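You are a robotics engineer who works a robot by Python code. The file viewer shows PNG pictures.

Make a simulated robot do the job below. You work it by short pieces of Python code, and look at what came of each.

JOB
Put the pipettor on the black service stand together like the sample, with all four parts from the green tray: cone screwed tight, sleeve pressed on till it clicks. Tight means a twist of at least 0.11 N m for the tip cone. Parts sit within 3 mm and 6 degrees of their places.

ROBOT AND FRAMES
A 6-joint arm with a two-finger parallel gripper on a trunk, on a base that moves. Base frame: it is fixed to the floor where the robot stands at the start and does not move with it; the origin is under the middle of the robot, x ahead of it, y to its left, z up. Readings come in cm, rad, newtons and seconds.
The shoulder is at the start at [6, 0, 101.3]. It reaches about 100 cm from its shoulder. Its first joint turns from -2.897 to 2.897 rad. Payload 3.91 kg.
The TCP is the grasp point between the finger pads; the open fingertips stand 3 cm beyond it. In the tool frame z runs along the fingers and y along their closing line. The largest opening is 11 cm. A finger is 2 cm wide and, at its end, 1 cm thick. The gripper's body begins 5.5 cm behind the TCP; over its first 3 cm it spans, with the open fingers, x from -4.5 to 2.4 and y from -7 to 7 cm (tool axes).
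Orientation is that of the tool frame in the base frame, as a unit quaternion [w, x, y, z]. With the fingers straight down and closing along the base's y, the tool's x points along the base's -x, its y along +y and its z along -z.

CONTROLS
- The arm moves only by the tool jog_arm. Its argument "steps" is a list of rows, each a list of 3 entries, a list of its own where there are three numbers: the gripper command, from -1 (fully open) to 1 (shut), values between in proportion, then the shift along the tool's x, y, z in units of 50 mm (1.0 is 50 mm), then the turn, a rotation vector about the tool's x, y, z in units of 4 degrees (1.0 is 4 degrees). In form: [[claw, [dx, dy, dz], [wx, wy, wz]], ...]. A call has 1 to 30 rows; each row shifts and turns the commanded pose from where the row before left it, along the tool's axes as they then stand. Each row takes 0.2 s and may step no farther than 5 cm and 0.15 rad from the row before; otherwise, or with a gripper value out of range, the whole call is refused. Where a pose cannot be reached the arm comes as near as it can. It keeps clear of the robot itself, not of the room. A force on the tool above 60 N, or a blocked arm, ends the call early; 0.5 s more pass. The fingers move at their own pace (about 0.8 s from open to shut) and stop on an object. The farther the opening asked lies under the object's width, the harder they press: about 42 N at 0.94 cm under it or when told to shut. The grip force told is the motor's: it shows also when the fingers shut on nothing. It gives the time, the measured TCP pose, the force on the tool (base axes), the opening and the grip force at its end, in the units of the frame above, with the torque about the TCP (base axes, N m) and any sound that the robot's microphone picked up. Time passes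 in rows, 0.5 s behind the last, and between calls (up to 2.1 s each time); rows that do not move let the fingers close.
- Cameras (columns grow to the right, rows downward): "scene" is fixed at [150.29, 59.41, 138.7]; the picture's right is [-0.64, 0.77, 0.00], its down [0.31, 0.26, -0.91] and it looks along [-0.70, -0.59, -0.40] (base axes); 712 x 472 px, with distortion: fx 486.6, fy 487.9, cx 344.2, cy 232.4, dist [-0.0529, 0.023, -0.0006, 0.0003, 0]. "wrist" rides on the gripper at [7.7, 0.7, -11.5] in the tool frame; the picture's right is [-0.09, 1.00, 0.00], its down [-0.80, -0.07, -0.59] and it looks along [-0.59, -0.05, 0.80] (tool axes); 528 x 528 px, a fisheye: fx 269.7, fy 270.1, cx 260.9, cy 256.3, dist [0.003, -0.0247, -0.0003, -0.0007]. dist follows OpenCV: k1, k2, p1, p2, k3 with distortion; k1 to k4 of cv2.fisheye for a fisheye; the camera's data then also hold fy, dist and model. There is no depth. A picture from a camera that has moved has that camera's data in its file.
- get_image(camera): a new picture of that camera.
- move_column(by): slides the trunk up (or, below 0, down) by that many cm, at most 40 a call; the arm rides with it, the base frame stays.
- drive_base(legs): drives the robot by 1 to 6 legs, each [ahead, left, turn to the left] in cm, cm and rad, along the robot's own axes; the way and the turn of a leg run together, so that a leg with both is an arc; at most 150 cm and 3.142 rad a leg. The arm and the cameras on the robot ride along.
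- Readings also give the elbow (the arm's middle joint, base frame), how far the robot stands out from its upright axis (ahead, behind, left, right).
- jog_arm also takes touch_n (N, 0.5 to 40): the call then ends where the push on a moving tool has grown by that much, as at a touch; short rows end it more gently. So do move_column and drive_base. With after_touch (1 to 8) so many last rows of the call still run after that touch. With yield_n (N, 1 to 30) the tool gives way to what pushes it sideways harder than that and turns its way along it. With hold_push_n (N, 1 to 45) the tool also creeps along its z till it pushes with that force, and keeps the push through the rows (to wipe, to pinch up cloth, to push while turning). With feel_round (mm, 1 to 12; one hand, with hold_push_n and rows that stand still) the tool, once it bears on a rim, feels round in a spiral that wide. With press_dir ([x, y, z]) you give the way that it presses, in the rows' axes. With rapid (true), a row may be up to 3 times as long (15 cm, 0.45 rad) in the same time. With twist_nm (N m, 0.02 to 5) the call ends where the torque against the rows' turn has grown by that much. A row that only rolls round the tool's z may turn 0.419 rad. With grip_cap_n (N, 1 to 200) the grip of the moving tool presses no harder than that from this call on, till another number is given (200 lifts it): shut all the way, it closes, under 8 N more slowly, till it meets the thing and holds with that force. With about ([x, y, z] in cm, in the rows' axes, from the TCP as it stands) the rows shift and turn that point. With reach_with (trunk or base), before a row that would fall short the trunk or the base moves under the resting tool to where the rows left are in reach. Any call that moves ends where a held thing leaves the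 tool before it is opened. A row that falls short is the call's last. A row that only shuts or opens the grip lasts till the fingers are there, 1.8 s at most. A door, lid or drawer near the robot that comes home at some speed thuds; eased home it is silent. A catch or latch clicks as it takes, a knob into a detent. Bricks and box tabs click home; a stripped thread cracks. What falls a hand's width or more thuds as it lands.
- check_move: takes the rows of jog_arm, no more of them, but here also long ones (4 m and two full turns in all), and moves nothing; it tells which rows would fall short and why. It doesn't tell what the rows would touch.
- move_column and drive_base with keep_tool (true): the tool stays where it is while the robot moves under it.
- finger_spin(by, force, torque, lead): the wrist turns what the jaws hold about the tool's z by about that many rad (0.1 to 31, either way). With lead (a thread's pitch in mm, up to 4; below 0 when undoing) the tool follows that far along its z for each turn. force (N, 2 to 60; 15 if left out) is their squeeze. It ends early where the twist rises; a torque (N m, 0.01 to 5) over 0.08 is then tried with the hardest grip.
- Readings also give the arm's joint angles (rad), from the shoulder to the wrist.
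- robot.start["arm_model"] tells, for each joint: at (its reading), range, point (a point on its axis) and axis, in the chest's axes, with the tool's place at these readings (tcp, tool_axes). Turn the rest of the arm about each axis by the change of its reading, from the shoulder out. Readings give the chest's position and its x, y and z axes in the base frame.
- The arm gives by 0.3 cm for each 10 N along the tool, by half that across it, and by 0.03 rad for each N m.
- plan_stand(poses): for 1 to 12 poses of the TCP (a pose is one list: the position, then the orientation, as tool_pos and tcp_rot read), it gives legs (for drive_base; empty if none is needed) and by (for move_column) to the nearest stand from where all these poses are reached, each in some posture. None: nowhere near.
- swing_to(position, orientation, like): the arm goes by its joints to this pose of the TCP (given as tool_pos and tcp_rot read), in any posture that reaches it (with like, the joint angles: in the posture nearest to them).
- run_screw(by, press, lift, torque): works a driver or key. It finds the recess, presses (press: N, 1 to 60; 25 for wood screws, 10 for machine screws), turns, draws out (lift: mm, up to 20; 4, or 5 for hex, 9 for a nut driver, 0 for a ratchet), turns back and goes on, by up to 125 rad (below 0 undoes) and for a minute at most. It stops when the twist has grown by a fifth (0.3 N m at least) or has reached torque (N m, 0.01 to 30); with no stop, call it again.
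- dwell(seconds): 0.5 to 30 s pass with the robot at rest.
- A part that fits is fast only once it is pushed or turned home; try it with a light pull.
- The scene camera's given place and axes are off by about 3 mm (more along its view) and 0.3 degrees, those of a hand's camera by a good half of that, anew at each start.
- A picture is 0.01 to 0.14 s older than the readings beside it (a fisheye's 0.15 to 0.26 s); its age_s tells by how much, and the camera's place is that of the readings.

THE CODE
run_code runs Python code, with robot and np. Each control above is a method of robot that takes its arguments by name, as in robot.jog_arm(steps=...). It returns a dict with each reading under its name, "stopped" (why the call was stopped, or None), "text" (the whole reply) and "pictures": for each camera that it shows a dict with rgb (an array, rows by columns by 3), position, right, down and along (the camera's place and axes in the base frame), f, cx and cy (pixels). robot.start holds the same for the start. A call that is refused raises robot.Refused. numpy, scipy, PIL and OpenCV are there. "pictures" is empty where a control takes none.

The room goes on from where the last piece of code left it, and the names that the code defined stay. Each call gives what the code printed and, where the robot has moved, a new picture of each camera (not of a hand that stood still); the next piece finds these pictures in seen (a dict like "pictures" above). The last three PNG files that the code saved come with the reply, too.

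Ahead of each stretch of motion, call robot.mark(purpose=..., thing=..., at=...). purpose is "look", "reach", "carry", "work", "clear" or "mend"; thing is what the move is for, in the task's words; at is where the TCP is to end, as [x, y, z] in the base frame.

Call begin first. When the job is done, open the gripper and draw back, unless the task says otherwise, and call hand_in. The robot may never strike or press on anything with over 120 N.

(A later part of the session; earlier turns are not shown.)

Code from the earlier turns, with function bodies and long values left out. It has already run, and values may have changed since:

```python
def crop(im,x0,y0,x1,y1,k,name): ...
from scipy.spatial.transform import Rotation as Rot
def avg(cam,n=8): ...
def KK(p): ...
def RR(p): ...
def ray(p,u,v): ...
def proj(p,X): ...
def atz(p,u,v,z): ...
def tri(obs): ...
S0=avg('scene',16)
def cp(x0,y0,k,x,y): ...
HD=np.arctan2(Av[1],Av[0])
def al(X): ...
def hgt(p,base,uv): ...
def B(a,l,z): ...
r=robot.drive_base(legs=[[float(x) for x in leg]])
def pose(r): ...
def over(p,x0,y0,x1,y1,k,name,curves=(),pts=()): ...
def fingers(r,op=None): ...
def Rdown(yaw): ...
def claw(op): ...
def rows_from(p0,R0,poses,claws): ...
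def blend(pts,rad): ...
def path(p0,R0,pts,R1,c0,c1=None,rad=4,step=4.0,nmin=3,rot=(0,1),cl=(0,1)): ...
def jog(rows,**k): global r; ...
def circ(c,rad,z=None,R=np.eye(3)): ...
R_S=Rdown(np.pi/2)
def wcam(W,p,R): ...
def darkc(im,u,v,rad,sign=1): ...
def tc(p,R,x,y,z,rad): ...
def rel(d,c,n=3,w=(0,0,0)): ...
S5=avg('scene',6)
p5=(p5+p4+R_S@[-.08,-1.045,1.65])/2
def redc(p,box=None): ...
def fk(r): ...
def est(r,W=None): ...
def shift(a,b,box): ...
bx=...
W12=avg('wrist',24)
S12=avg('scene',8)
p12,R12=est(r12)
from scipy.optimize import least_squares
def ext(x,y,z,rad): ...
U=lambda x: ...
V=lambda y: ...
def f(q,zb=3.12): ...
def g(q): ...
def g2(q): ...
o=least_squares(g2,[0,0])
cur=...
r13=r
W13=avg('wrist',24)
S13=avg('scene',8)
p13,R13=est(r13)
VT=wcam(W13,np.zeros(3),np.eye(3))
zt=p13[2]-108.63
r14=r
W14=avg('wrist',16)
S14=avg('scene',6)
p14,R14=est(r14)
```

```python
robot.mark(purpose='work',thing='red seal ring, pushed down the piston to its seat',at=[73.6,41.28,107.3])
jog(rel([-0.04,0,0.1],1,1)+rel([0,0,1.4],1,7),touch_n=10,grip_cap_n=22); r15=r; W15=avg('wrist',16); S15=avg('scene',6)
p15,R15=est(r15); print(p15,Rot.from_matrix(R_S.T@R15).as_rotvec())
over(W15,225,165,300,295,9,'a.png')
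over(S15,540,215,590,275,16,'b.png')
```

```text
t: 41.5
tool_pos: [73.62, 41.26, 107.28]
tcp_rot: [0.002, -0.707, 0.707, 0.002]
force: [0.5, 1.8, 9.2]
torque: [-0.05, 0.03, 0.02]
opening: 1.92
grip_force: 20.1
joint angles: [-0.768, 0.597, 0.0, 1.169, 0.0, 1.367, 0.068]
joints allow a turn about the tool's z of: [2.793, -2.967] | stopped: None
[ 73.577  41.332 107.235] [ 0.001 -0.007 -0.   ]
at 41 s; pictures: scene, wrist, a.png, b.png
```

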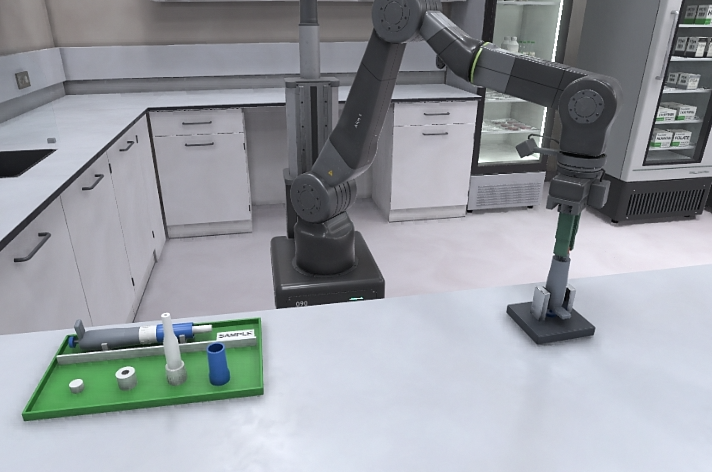

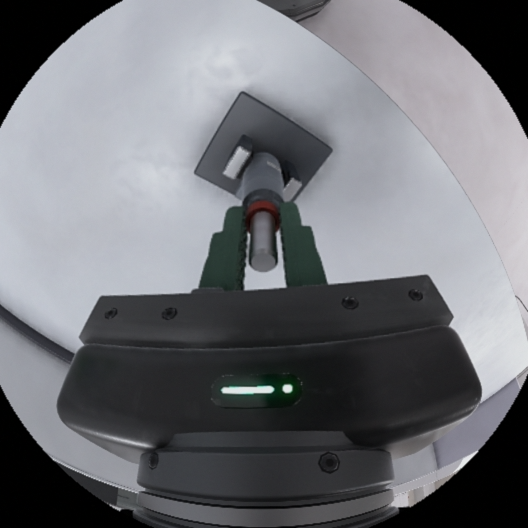

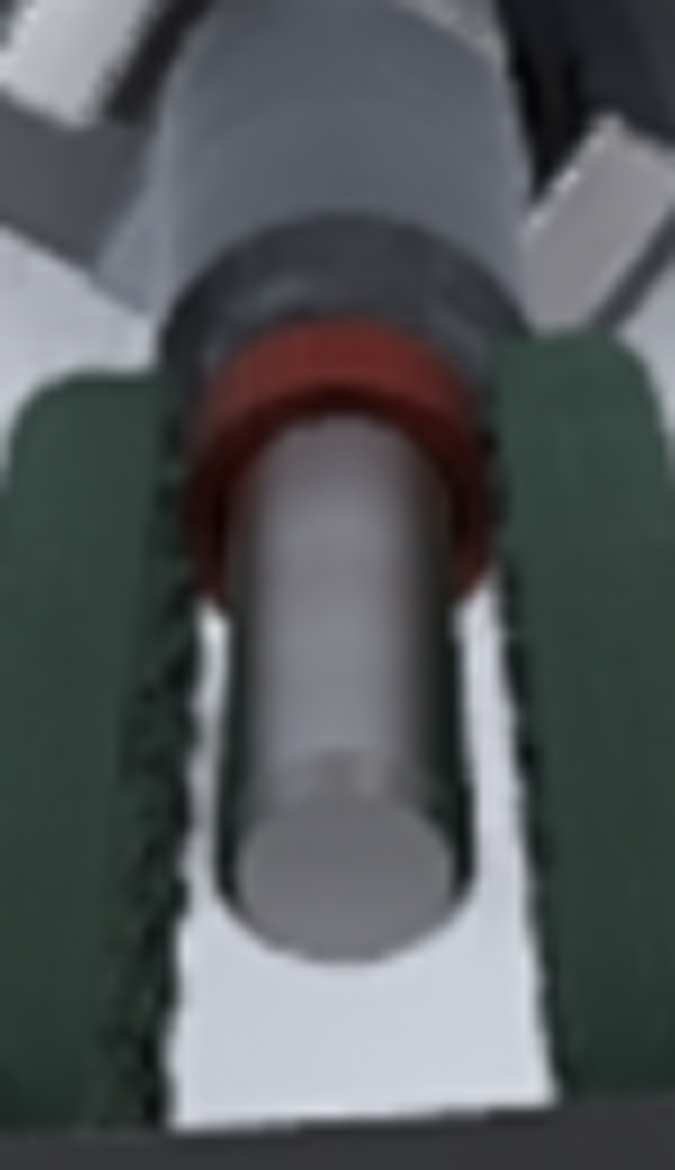

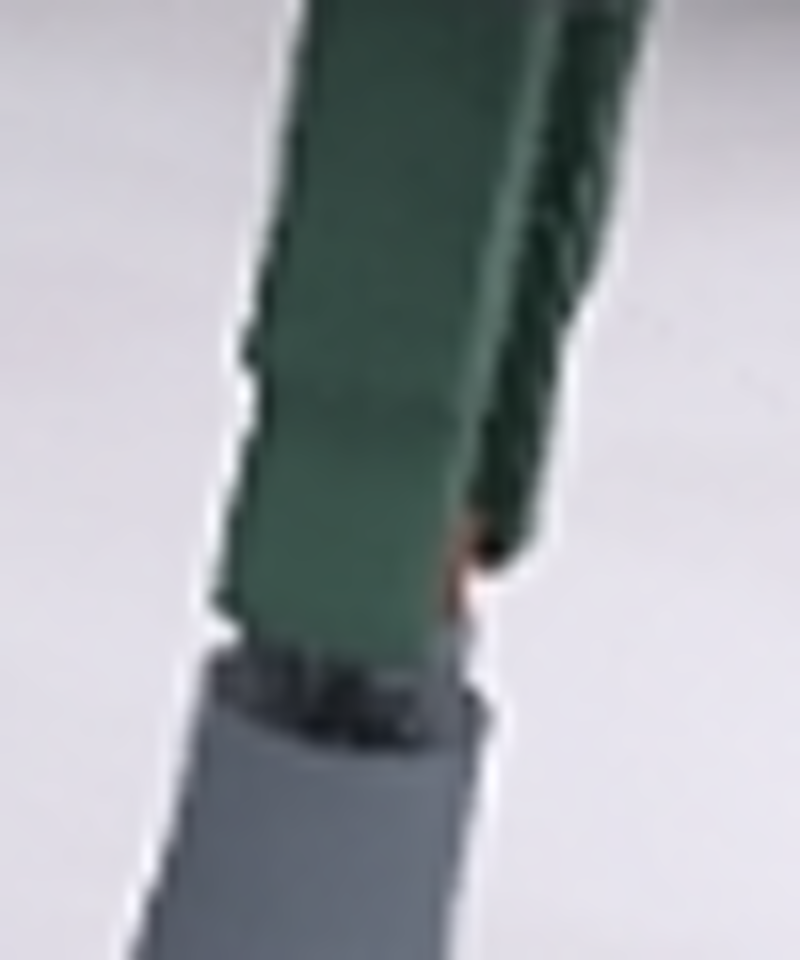

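```python
robot.mark(purpose='clear',thing='red seal ring',at=[73.58,41.3,107.3])
jog(rel([0,0,-0.3],claw(3.8),1)+rel([0,0,0],claw(3.8),1)); r16=r; W16=avg('wrist',16); S16=avg('scene',6)
p16,R16=est(r16); print(p16,Rot.from_matrix(R_S.T@R16).as_rotvec())
over(W16,215,165,310,295,9,'a.png')
over(S16,540,215,590,275,16,'b.png')
print({k:shift(S0,S16,b).tolist() for k,b in bx.items()})
```

```text
t: 42.4
tool_pos: [73.46, 41.16, 107.12]
tcp_rot: [0.001, -0.707, 0.707, 0.0]
force: [0.4, -0.5, -0.3]
torque: [-0.01, -0.02, 0.03]
opening: 3.82
grip_force: 0.1
joint angles: [-0.77, 0.599, 0.0, 1.171, 0.0, 1.368, 0.07]
joints allow a turn about the tool's z of: [2.793, -2.967] | stopped: None
[ 73.496  41.288 107.062] [ 0.001 -0.002 -0.   ]
{'trayR': [0.3799999952316284, -0.09000000357627869], 'trayL': [0.5799999833106995, 0.019999999552965164], 'sleeve': [0.38999998569488525, -0.09000000357627869], 'cone': [0.4300000071525574, -0.07999999821186066], 'stand': [0.11999999731779099, -0.07999999821186066], 'cab': [0.009999999776482582, -0.009999999776482582], 'fridge': [0.0, 0.0]}
at 42 s; pictures: scene, wrist, a.png, b.png
```

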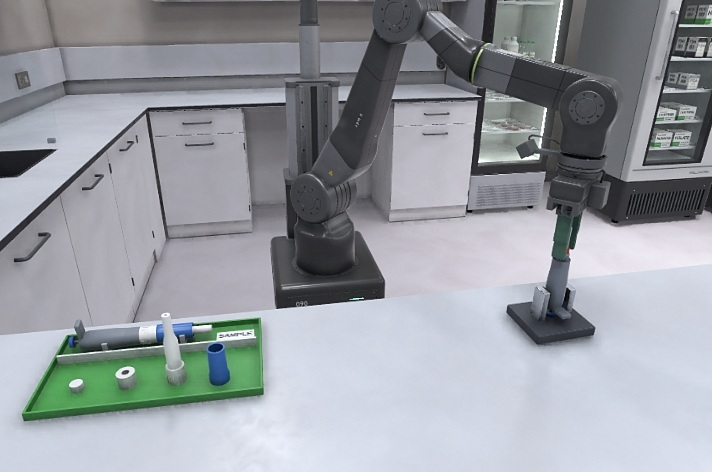

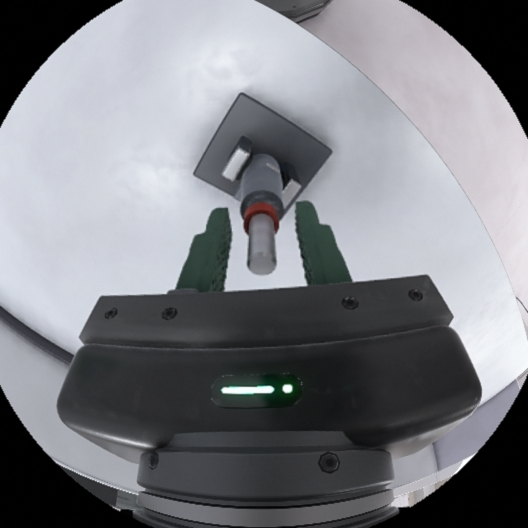

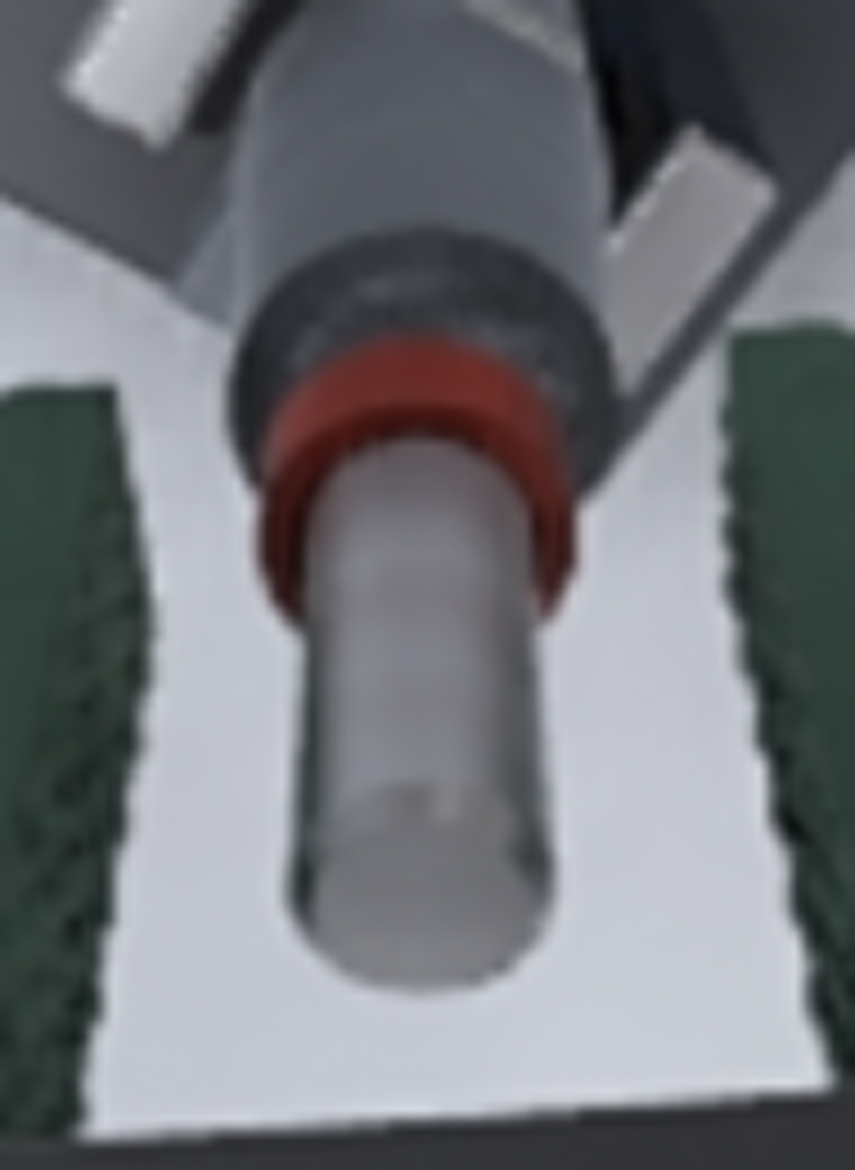

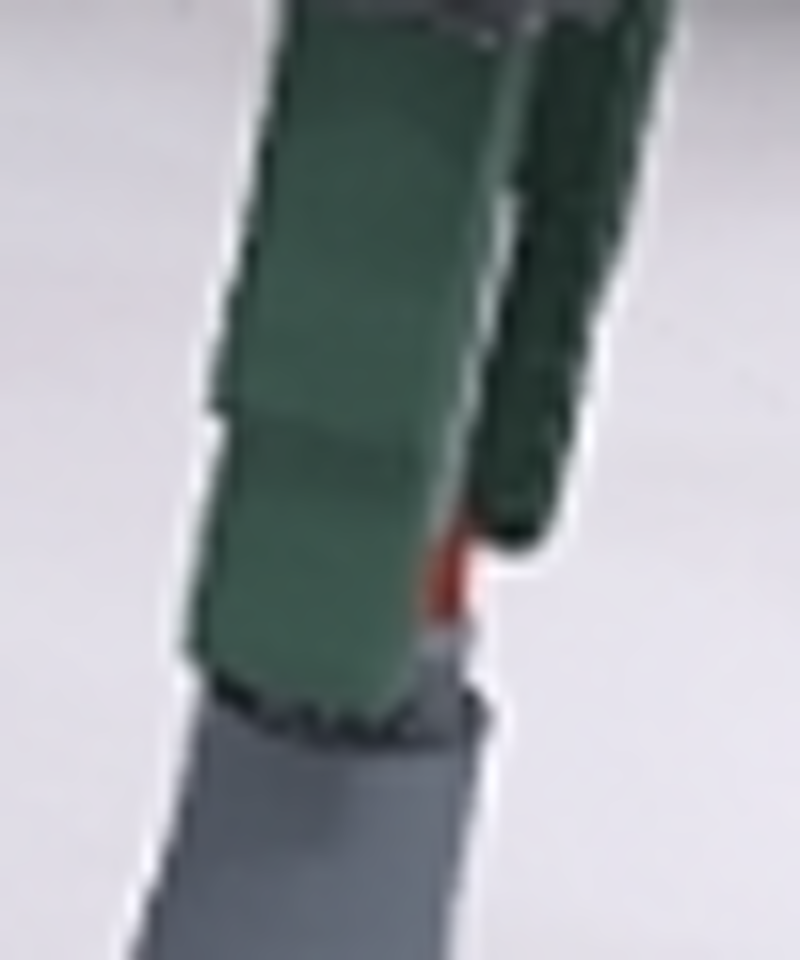

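```python
R_3=Rdown(HD+np.radians(90))
Rc=R_S@Rot.from_rotvec([0.001,-0.003,0]).as_matrix()
tgt=np.array([123.0,4.42,106.0])
robot.mark(purpose='reach',thing='white tip cone',at=[123.0,4.42,97.1])
rows=path(p16,Rc,[np.r_[p16[:2],117],np.r_[tgt[:2],113],tgt],R_3,claw(3.8),rad=[(4,8),(12,6)],rot=(.15,.85),step=4.4)
print(len(rows),robot.check_move(steps=rows)['text'])
jog(rows); r17=r; W17=avg('wrist',24); S17=avg('scene',8)
p17,R17=est(r17); print(p17,Rot.from_matrix(R_3.T@R17).as_rotvec())
VT=wcam(W17,np.zeros(3),np.eye(3)); z0=p17[2]-90.3
def conem(x,y,z0): return [circ([x,y,z0-h],rr) for h,rr in ((0,1.45),(2.8,1.4),(2.8,1.1),(7,1.0),(11.3,.55),(11.3,.15))]
over(VT,220,115,305,240,10,'a.png',conem(-.1,.1,z0))
over(S17,540,215,590,275,16,'b.png')
```

```text
20 every row is in reach
t: 47.4
tool_pos: [123.29, 4.62, 105.99]
tcp_rot: [0.001, 0.94, -0.341, -0.001]
force: [0.8, -0.2, -1.3]
torque: [0.01, 0.0, 0.01]
opening: 3.82
grip_force: 0.1
joint angles: [0.419, 0.618, 0.0, 1.171, -0.002, 1.354, -1.993]
joints allow a turn about the tool's z of: [4.887, -0.873] | stopped: None
[123.241   4.504 105.996] [-0.003 -0.     0.002]
at 47 s; pictures: scene, wrist, a.png, b.png
```

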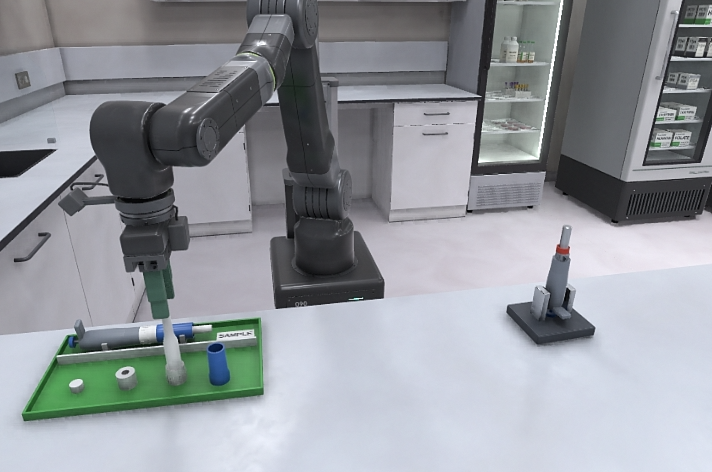

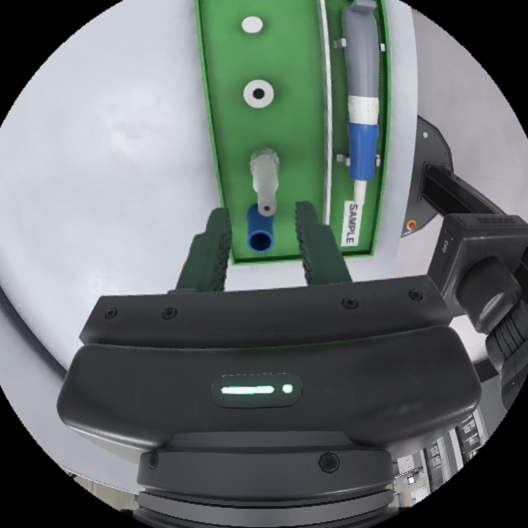

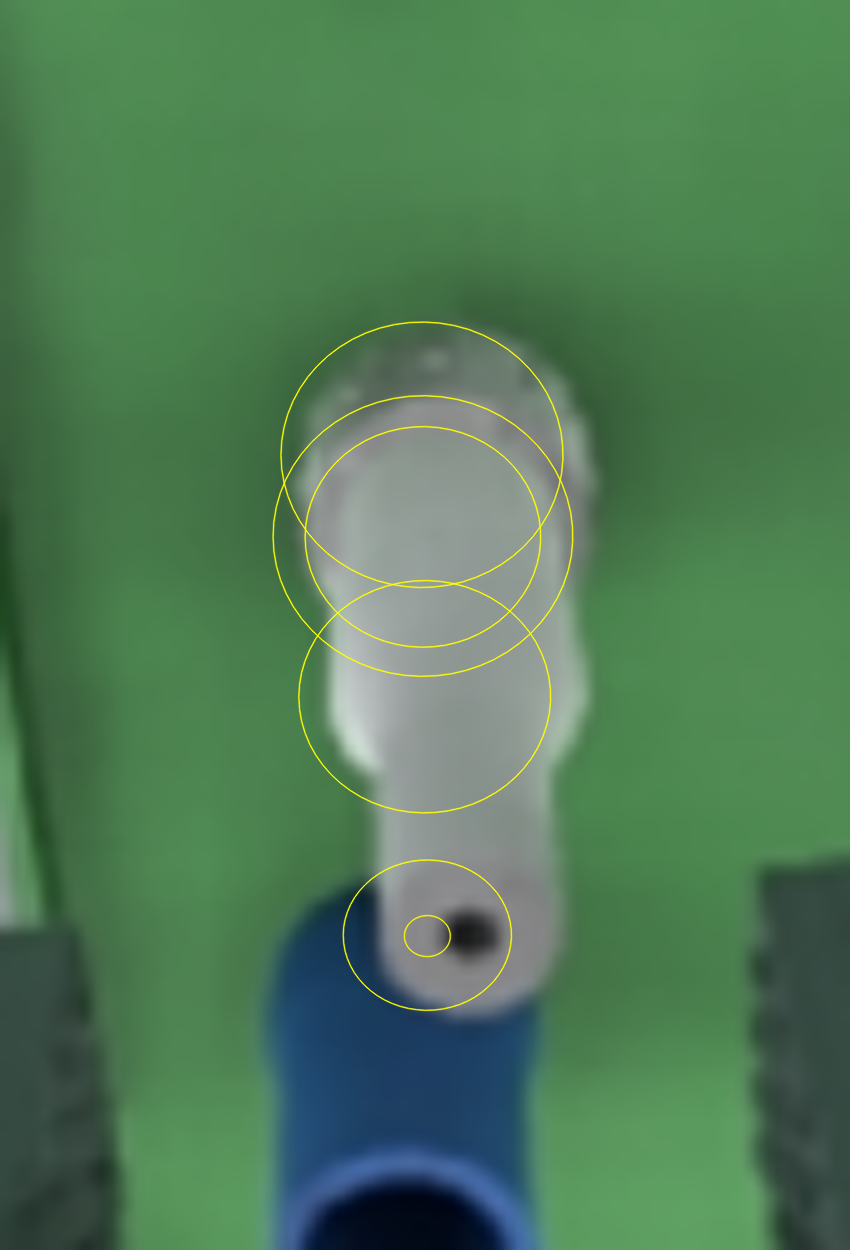

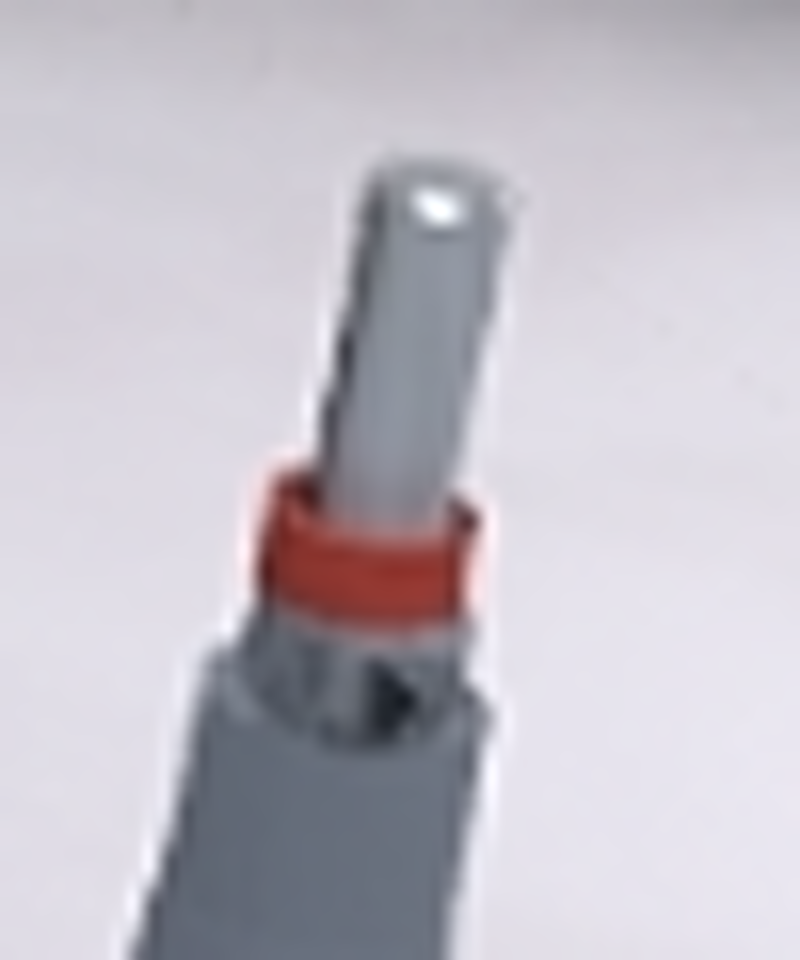

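```python
rows=path(np.zeros(3),np.eye(3),[np.array([0,.25,8.85])],np.eye(3),claw(3.8),step=3)
jog(rows); r18=r; W18=avg('wrist',24); S18=avg('scene',8)
p18,R18=est(r18); print(p18,Rot.from_matrix(R_3.T@R18).as_rotvec())
VT=wcam(W18,np.zeros(3),np.eye(3)); z0=p18[2]-90.3
over(VT,220,165,305,295,10,'a.png',conem(-.1,.1,z0))
over(S18,140,290,205,395,12,'b.png',fingers(r18)+[tc(p18,R18,0,0,z0,1.45),tc(p18,R18,0,0,z0-2.8,1.4)])
```

```text
t: 49.1
tool_pos: [122.92, 4.17, 97.07]
tcp_rot: [0.001, 0.94, -0.341, -0.001]
force: [0.2, -1.2, -0.3]
torque: [-0.02, -0.01, 0.02]
opening: 3.82
grip_force: 0.1
joint angles: [0.421, 0.703, 0.0, 1.299, -0.002, 1.143, -1.997]
joints allow a turn about the tool's z of: [4.887, -0.873] | stopped: None
[122.963   4.208  97.14 ] [-0.004 -0.     0.002]
at 49 s; pictures: scene, wrist, a.png, b.png
```

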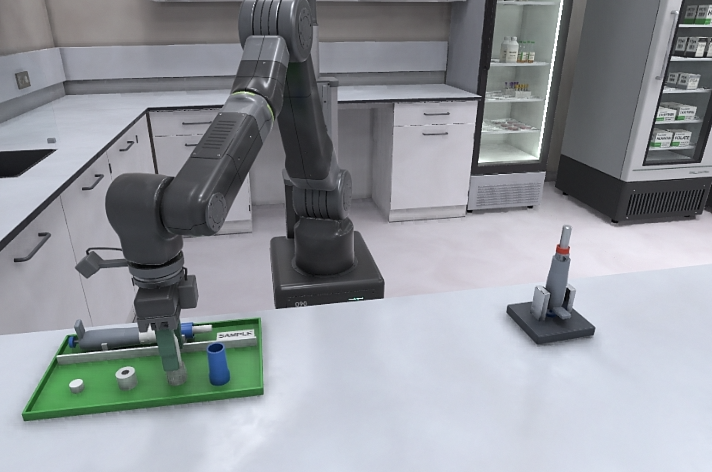

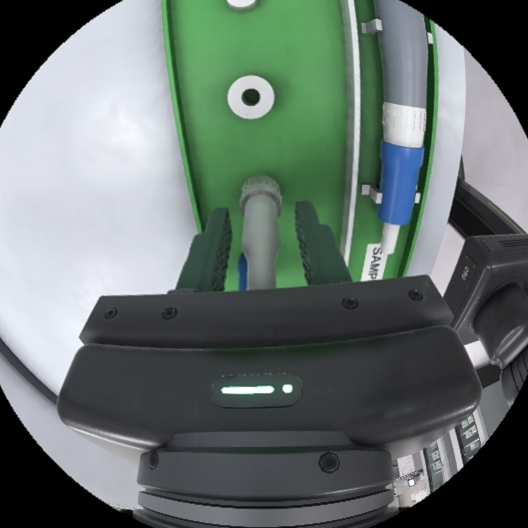

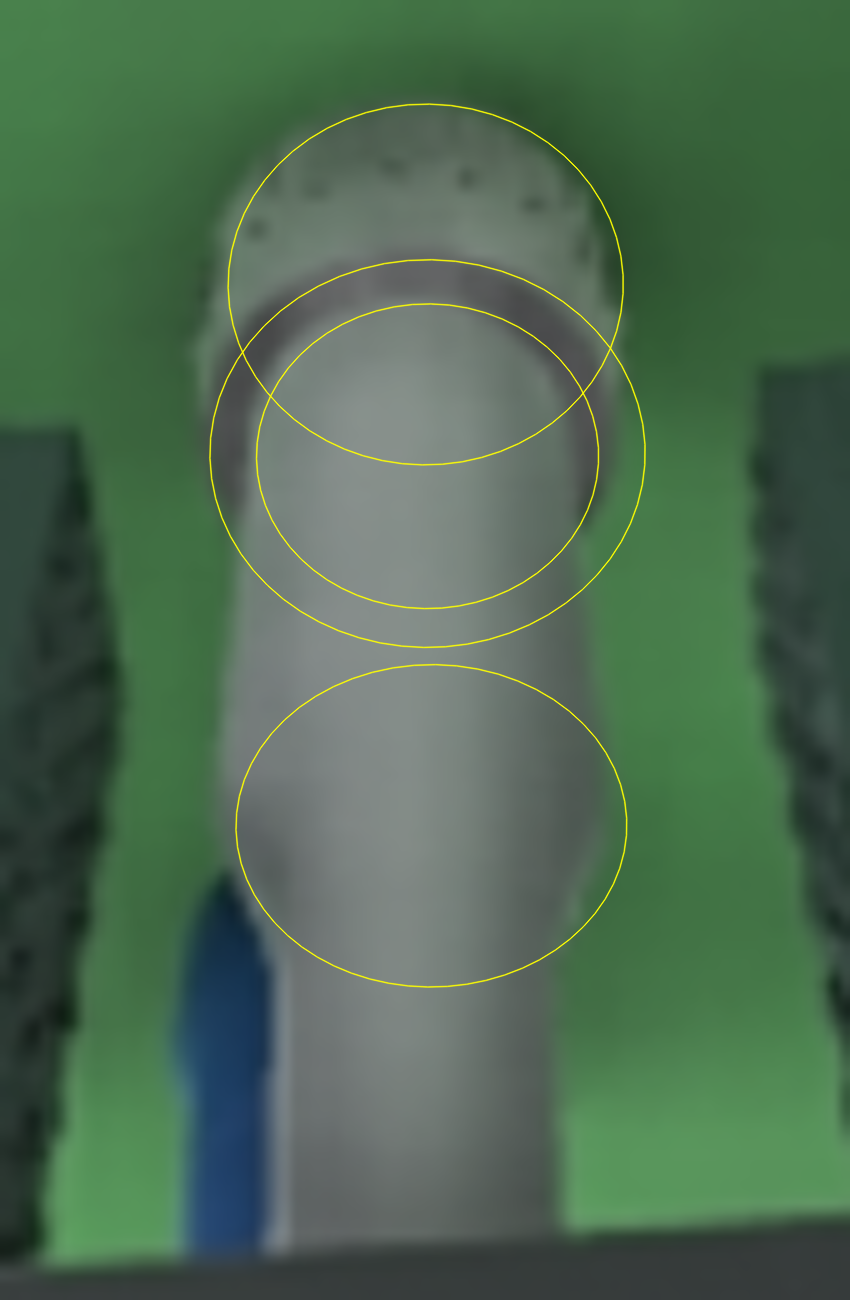

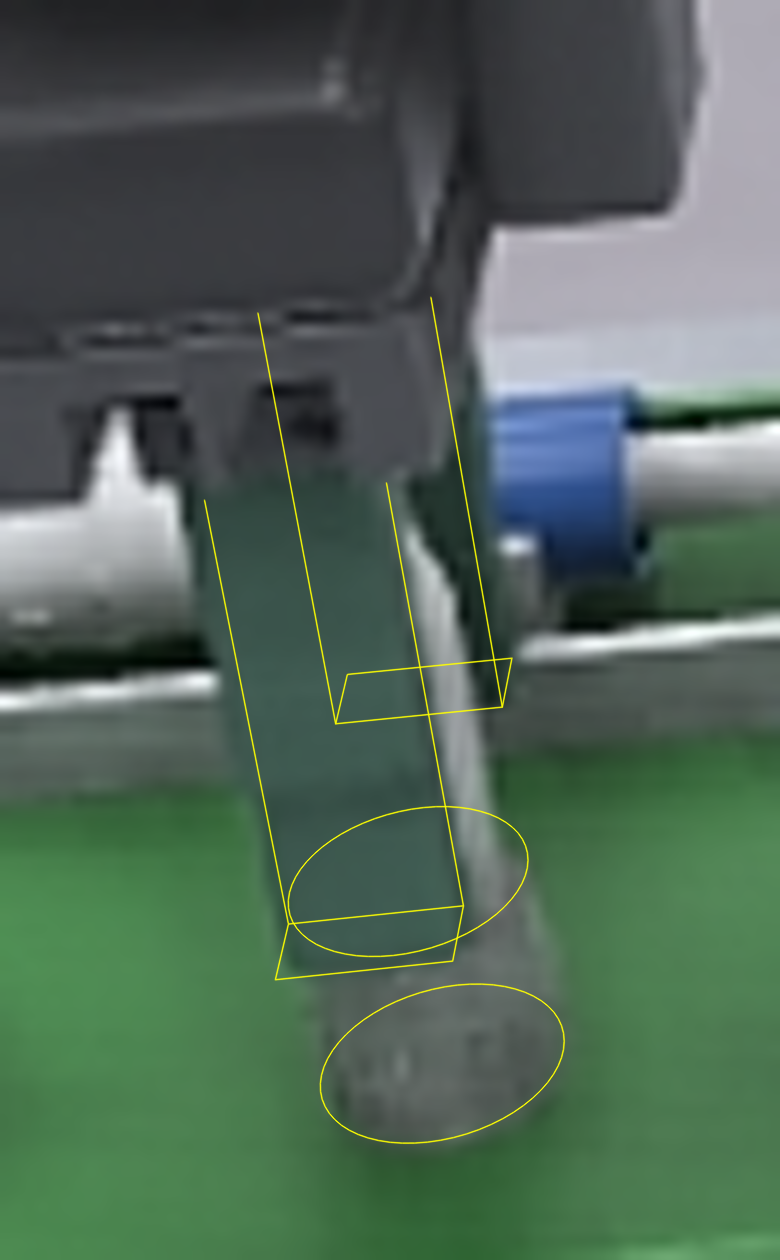

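```python
jog(rel([0,-0.09,0],claw(3.0),1)+rel([0,0,0],1,1),grip_cap_n=30); r19=r; W19=avg('wrist',24); S19=avg('scene',8)
p19,R19=est(r19); print(p19,Rot.from_matrix(R_3.T@R19).as_rotvec())
VT=wcam(W19,np.zeros(3),np.eye(3)); z0=6.83
over(VT,220,165,305,295,10,'a.png',conem(-.1,.1,z0))
over(S19,140,290,205,395,12,'b.png',fingers(r19))
```

```text
t: 50.5
tool_pos: [123.04, 4.4, 97.21]
tcp_rot: [0.0, 0.94, -0.34, -0.001]
force: [-0.7, -1.3, 1.0]
torque: [-0.02, -0.02, 0.0]
opening: 1.93
grip_force: 28.8
joint angles: [0.421, 0.705, 0.0, 1.295, 0.002, 1.143, -1.997]
joints allow a turn about the tool's z of: [4.887, -0.873] | stopped: None
[123.061   4.374  97.185] [-0.001 -0.002  0.001]
at 51 s; pictures: scene, wrist, a.png, b.png
```

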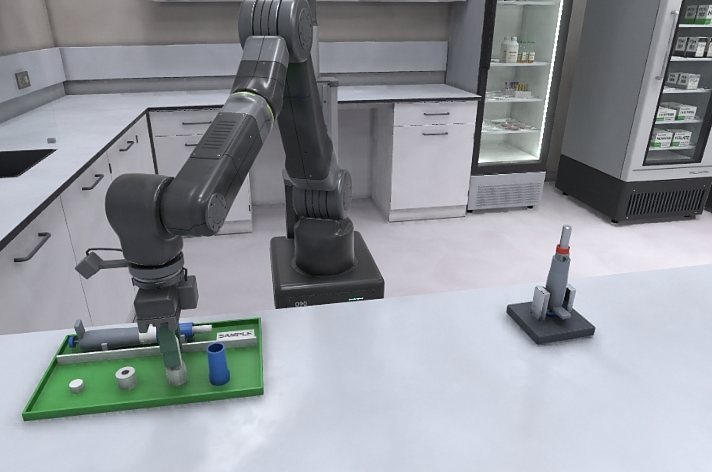

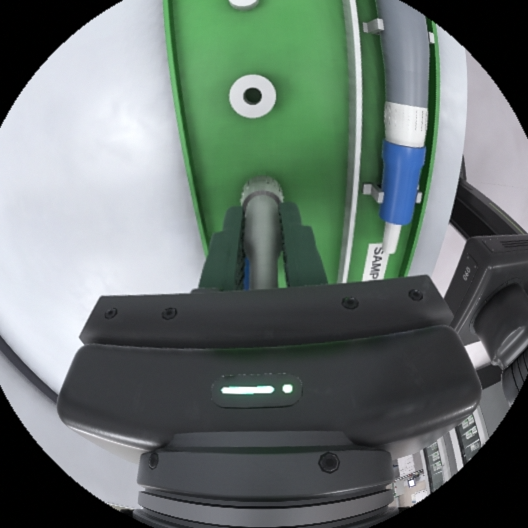

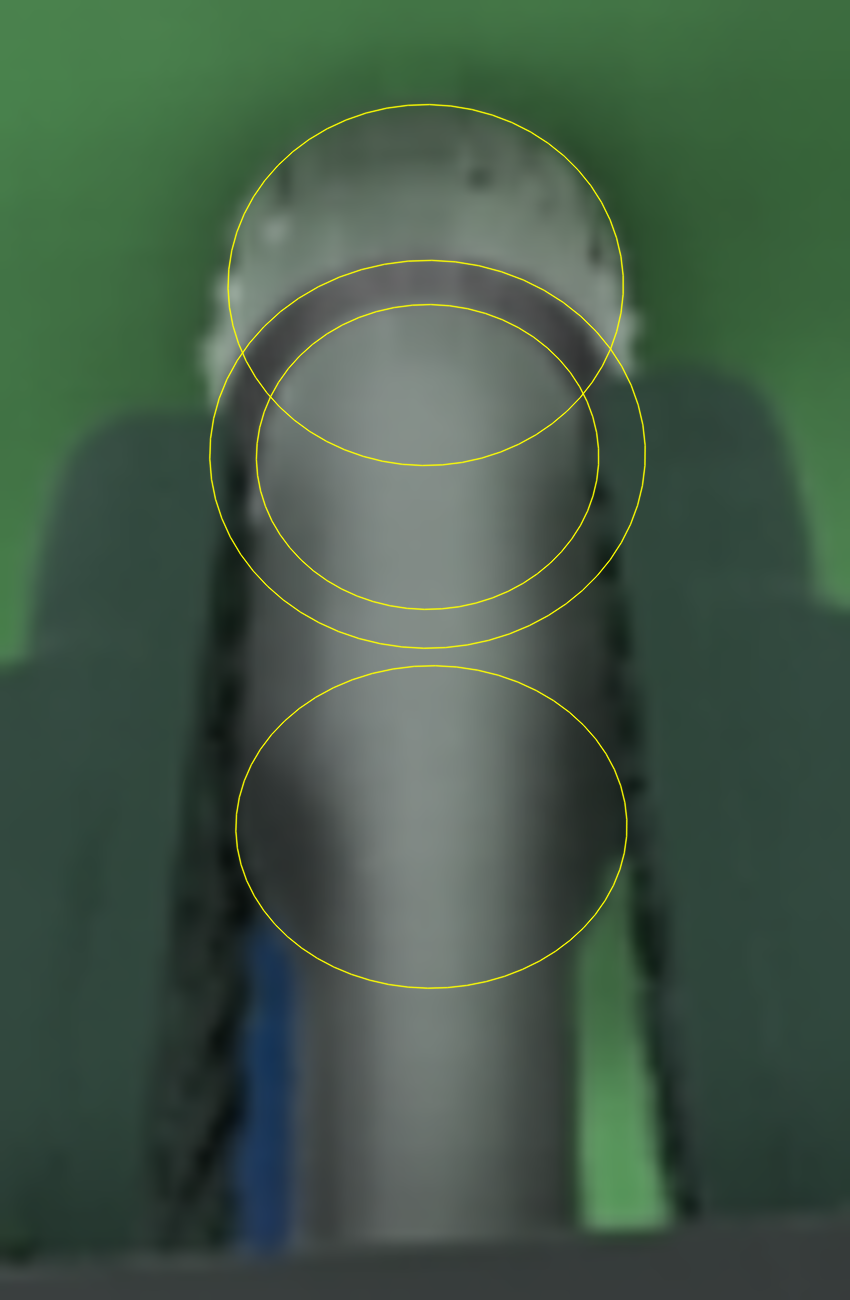

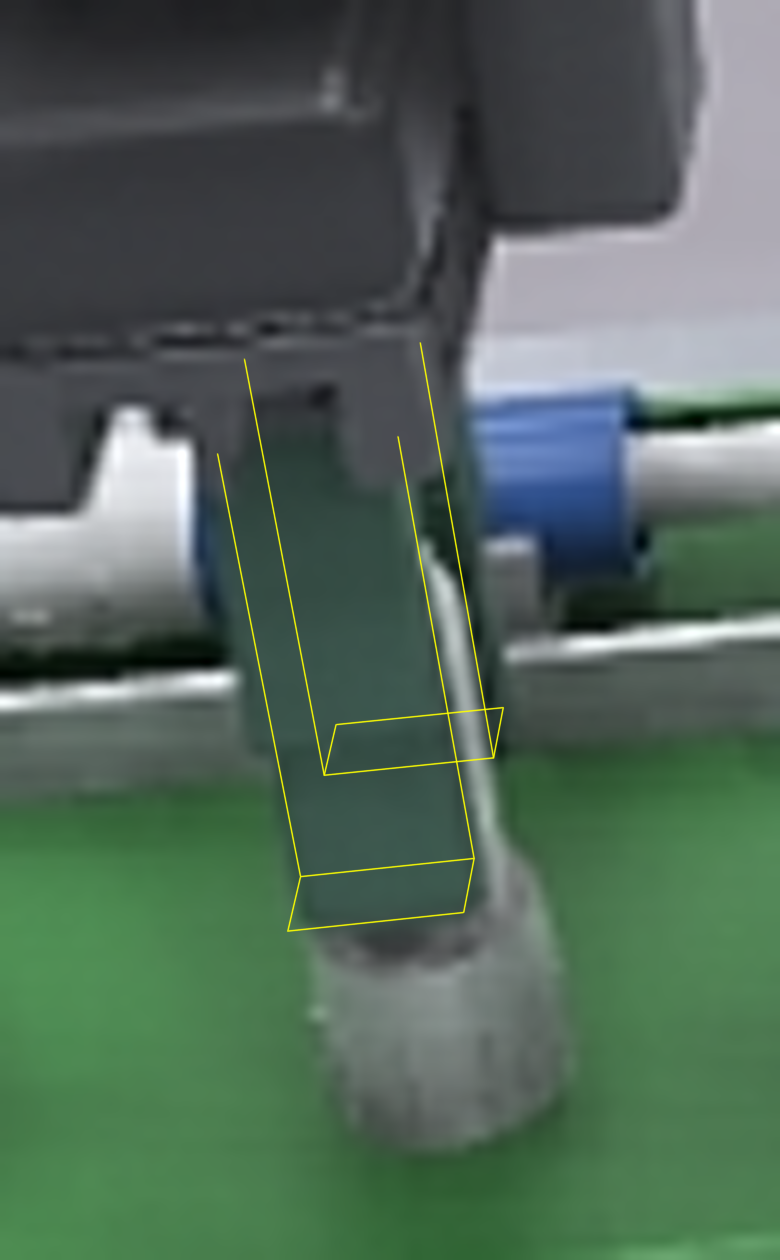

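```python
R_4=Rdown(np.radians(250))
AX=np.array([73.56,41.24])
Rc=R_3@Rot.from_rotvec([-0.002,-0.001,0.0015]).as_matrix()
tgt=np.r_[AX,116.8]
p=(p19+p18+R_3@[0,-.09,0])/2
robot.mark(purpose='carry',thing='white tip cone onto the pipettor',at=[*AX.tolist(),110.5])
rows=path(p,Rc,[np.r_[p[:2],114],np.r_[AX,121.5],tgt],R_4,1,rad=[(9,14),(10,4)],rot=(.2,.92),step=4.2)
ck=robot.check_move(steps=rows)['text']; print(len(rows),ck)
if ck.startswith('every row'):
    jog(rows); r20=r; W20=avg('wrist',24); S20=avg('scene',8)
    p20,R20=est(r20); print(p20,Rot.from_matrix(R_4.T@R20).as_rotvec())
    VT=wcam(W20,np.zeros(3),np.eye(3)); zn=p20[2]-104.13
    over(VT,225,130,300,230,12,'a.png',conem(-.1,.1,6.83)[:2]+[circ([-.1,.1,zn],1.05),circ([-.1,.1,zn-.85],1.05),circ([-.1,.1,zn-.85],.7)])
    over(S20,540,185,600,275,14,'b.png',[tc(p20,R20,0,0,6.85,1.45),tc(p20,R20,0,0,4.05,1.35),tc(p20,R20,0,0,zn-4.5,.7),tc(p20,R20,0,0,zn,1.05),tc(p20,R20,0,0,zn+1.1,1.35)])
```

```text
23 every row is in reach
t: 56.1
tool_pos: [73.45, 41.07, 116.75]
tcp_rot: [0.001, 0.818, 0.575, 0.001]
force: [0.0, 0.5, -0.6]
torque: [0.0, -0.01, -0.01]
opening: 1.93
grip_force: 28.5
joint angles: [-0.773, 0.548, 0.0, 0.976, -0.003, 1.618, -2.723]
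joints allow a turn about the tool's z of: [5.585, -0.175] | stopped: None
[ 73.387  41.107 116.668] [-0.003  0.    -0.004]
at 56 s; pictures: scene, wrist, a.png, b.png
```

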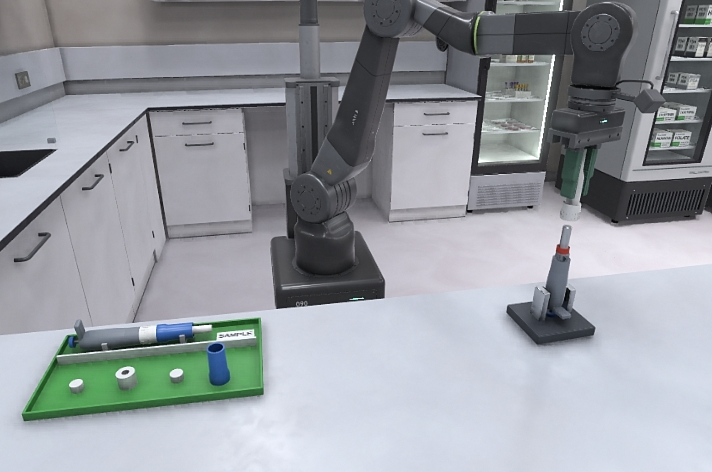

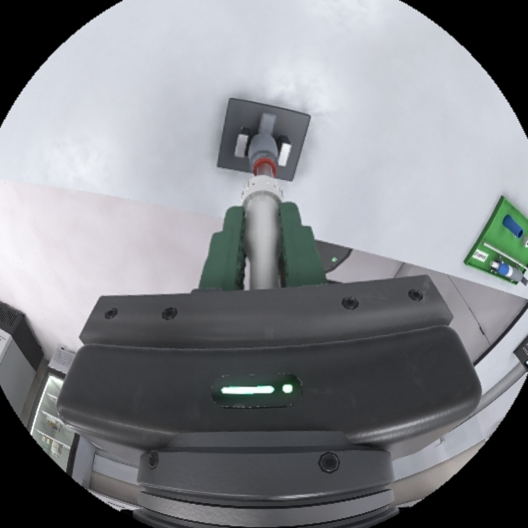

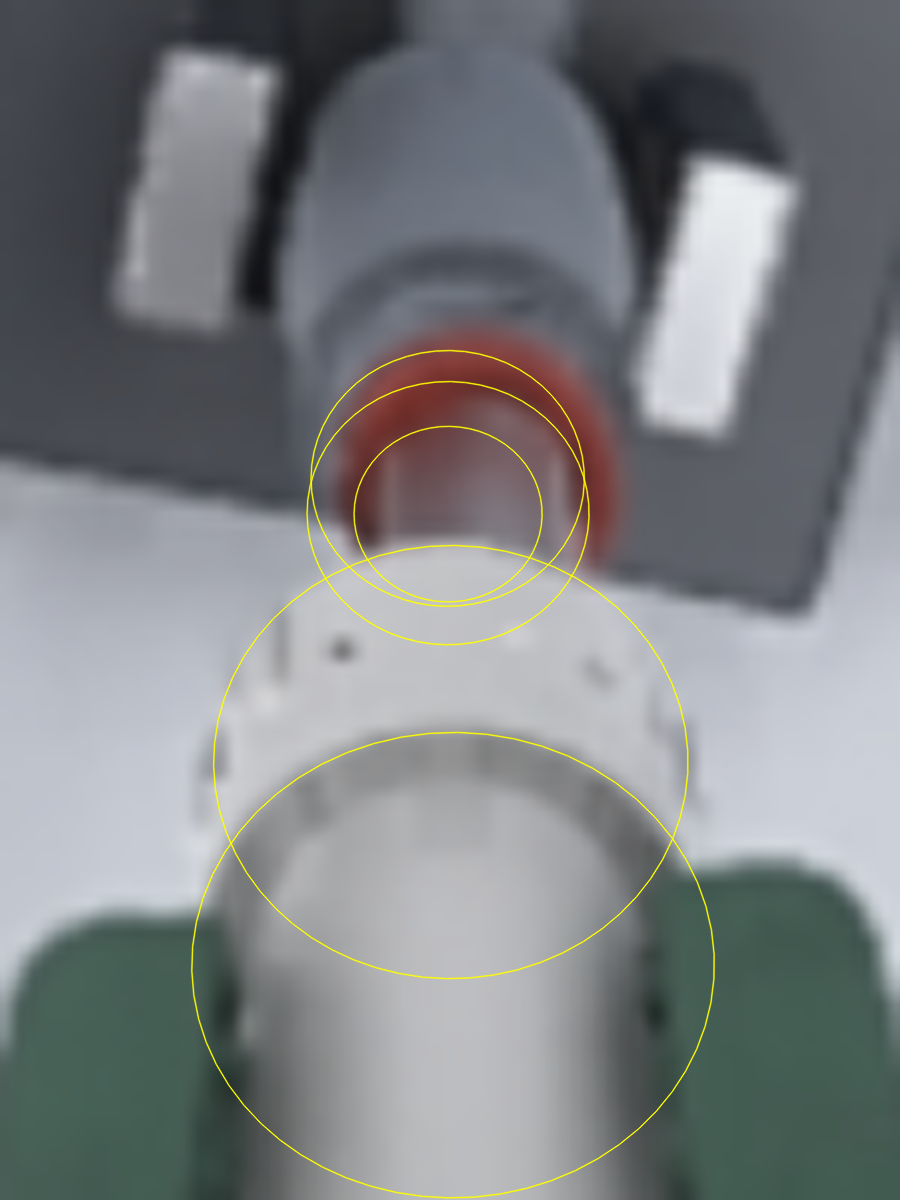

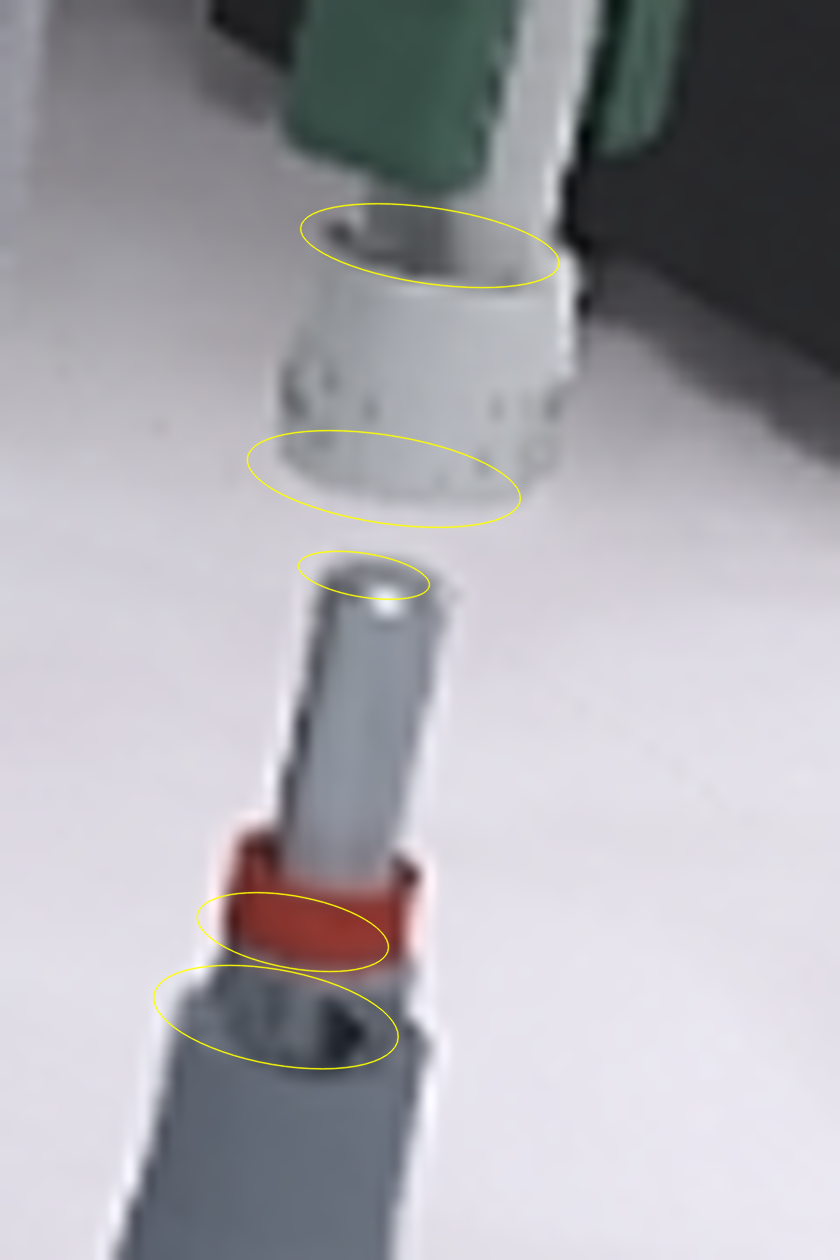

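```python
jog(rel([0.15,0.2,0.9],1,2)+rel([0,0,3.2],1,7),touch_n=4); r21=r; W21=avg('wrist',24); S21=avg('scene',8)
p21,R21=est(r21); print(p21,Rot.from_matrix(R_4.T@R21).as_rotvec())
VT=wcam(W21,np.zeros(3),np.eye(3)); zn=p21[2]-104.13
over(VT,225,130,300,230,12,'a.png',conem(-.1,.1,6.83)[:1]+[circ([-.1,.1,zn+1.1],1.35)])
over(S21,540,205,600,285,15,'b.png',[tc(p21,R21,.2,0,6.65,1.45),tc(p21,R21,.2,0,4.05,1.35),tc(p21,R21,.2,0,zn,1.05),tc(p21,R21,.2,0,zn+1.1,1.35)])
```

```text
t: 58.6
tool_pos: [73.7, 41.3, 112.85]
tcp_rot: [0.002, 0.818, 0.575, 0.0]
force: [-0.5, 0.2, -1.0]
torque: [0.0, 0.02, 0.02]
opening: 1.93
grip_force: 28.8
joint angles: [-0.768, 0.562, 0.0, 1.059, -0.003, 1.52, -2.728]
joints allow a turn about the tool's z of: [5.585, -0.175]
stopped in row 9: the force on the tool changed by as much as was asked; the commanded pose now lies on the row's line, as far along as the tool got | stopped: stopped in row 9: the force on the tool changed by as much as was asked; the commanded pose now lies on the row's line, as far along as the tool got
[ 73.652  41.279 112.857] [-0.004 -0.001 -0.004]
at 59 s; pictures: scene, wrist, a.png, b.png
```

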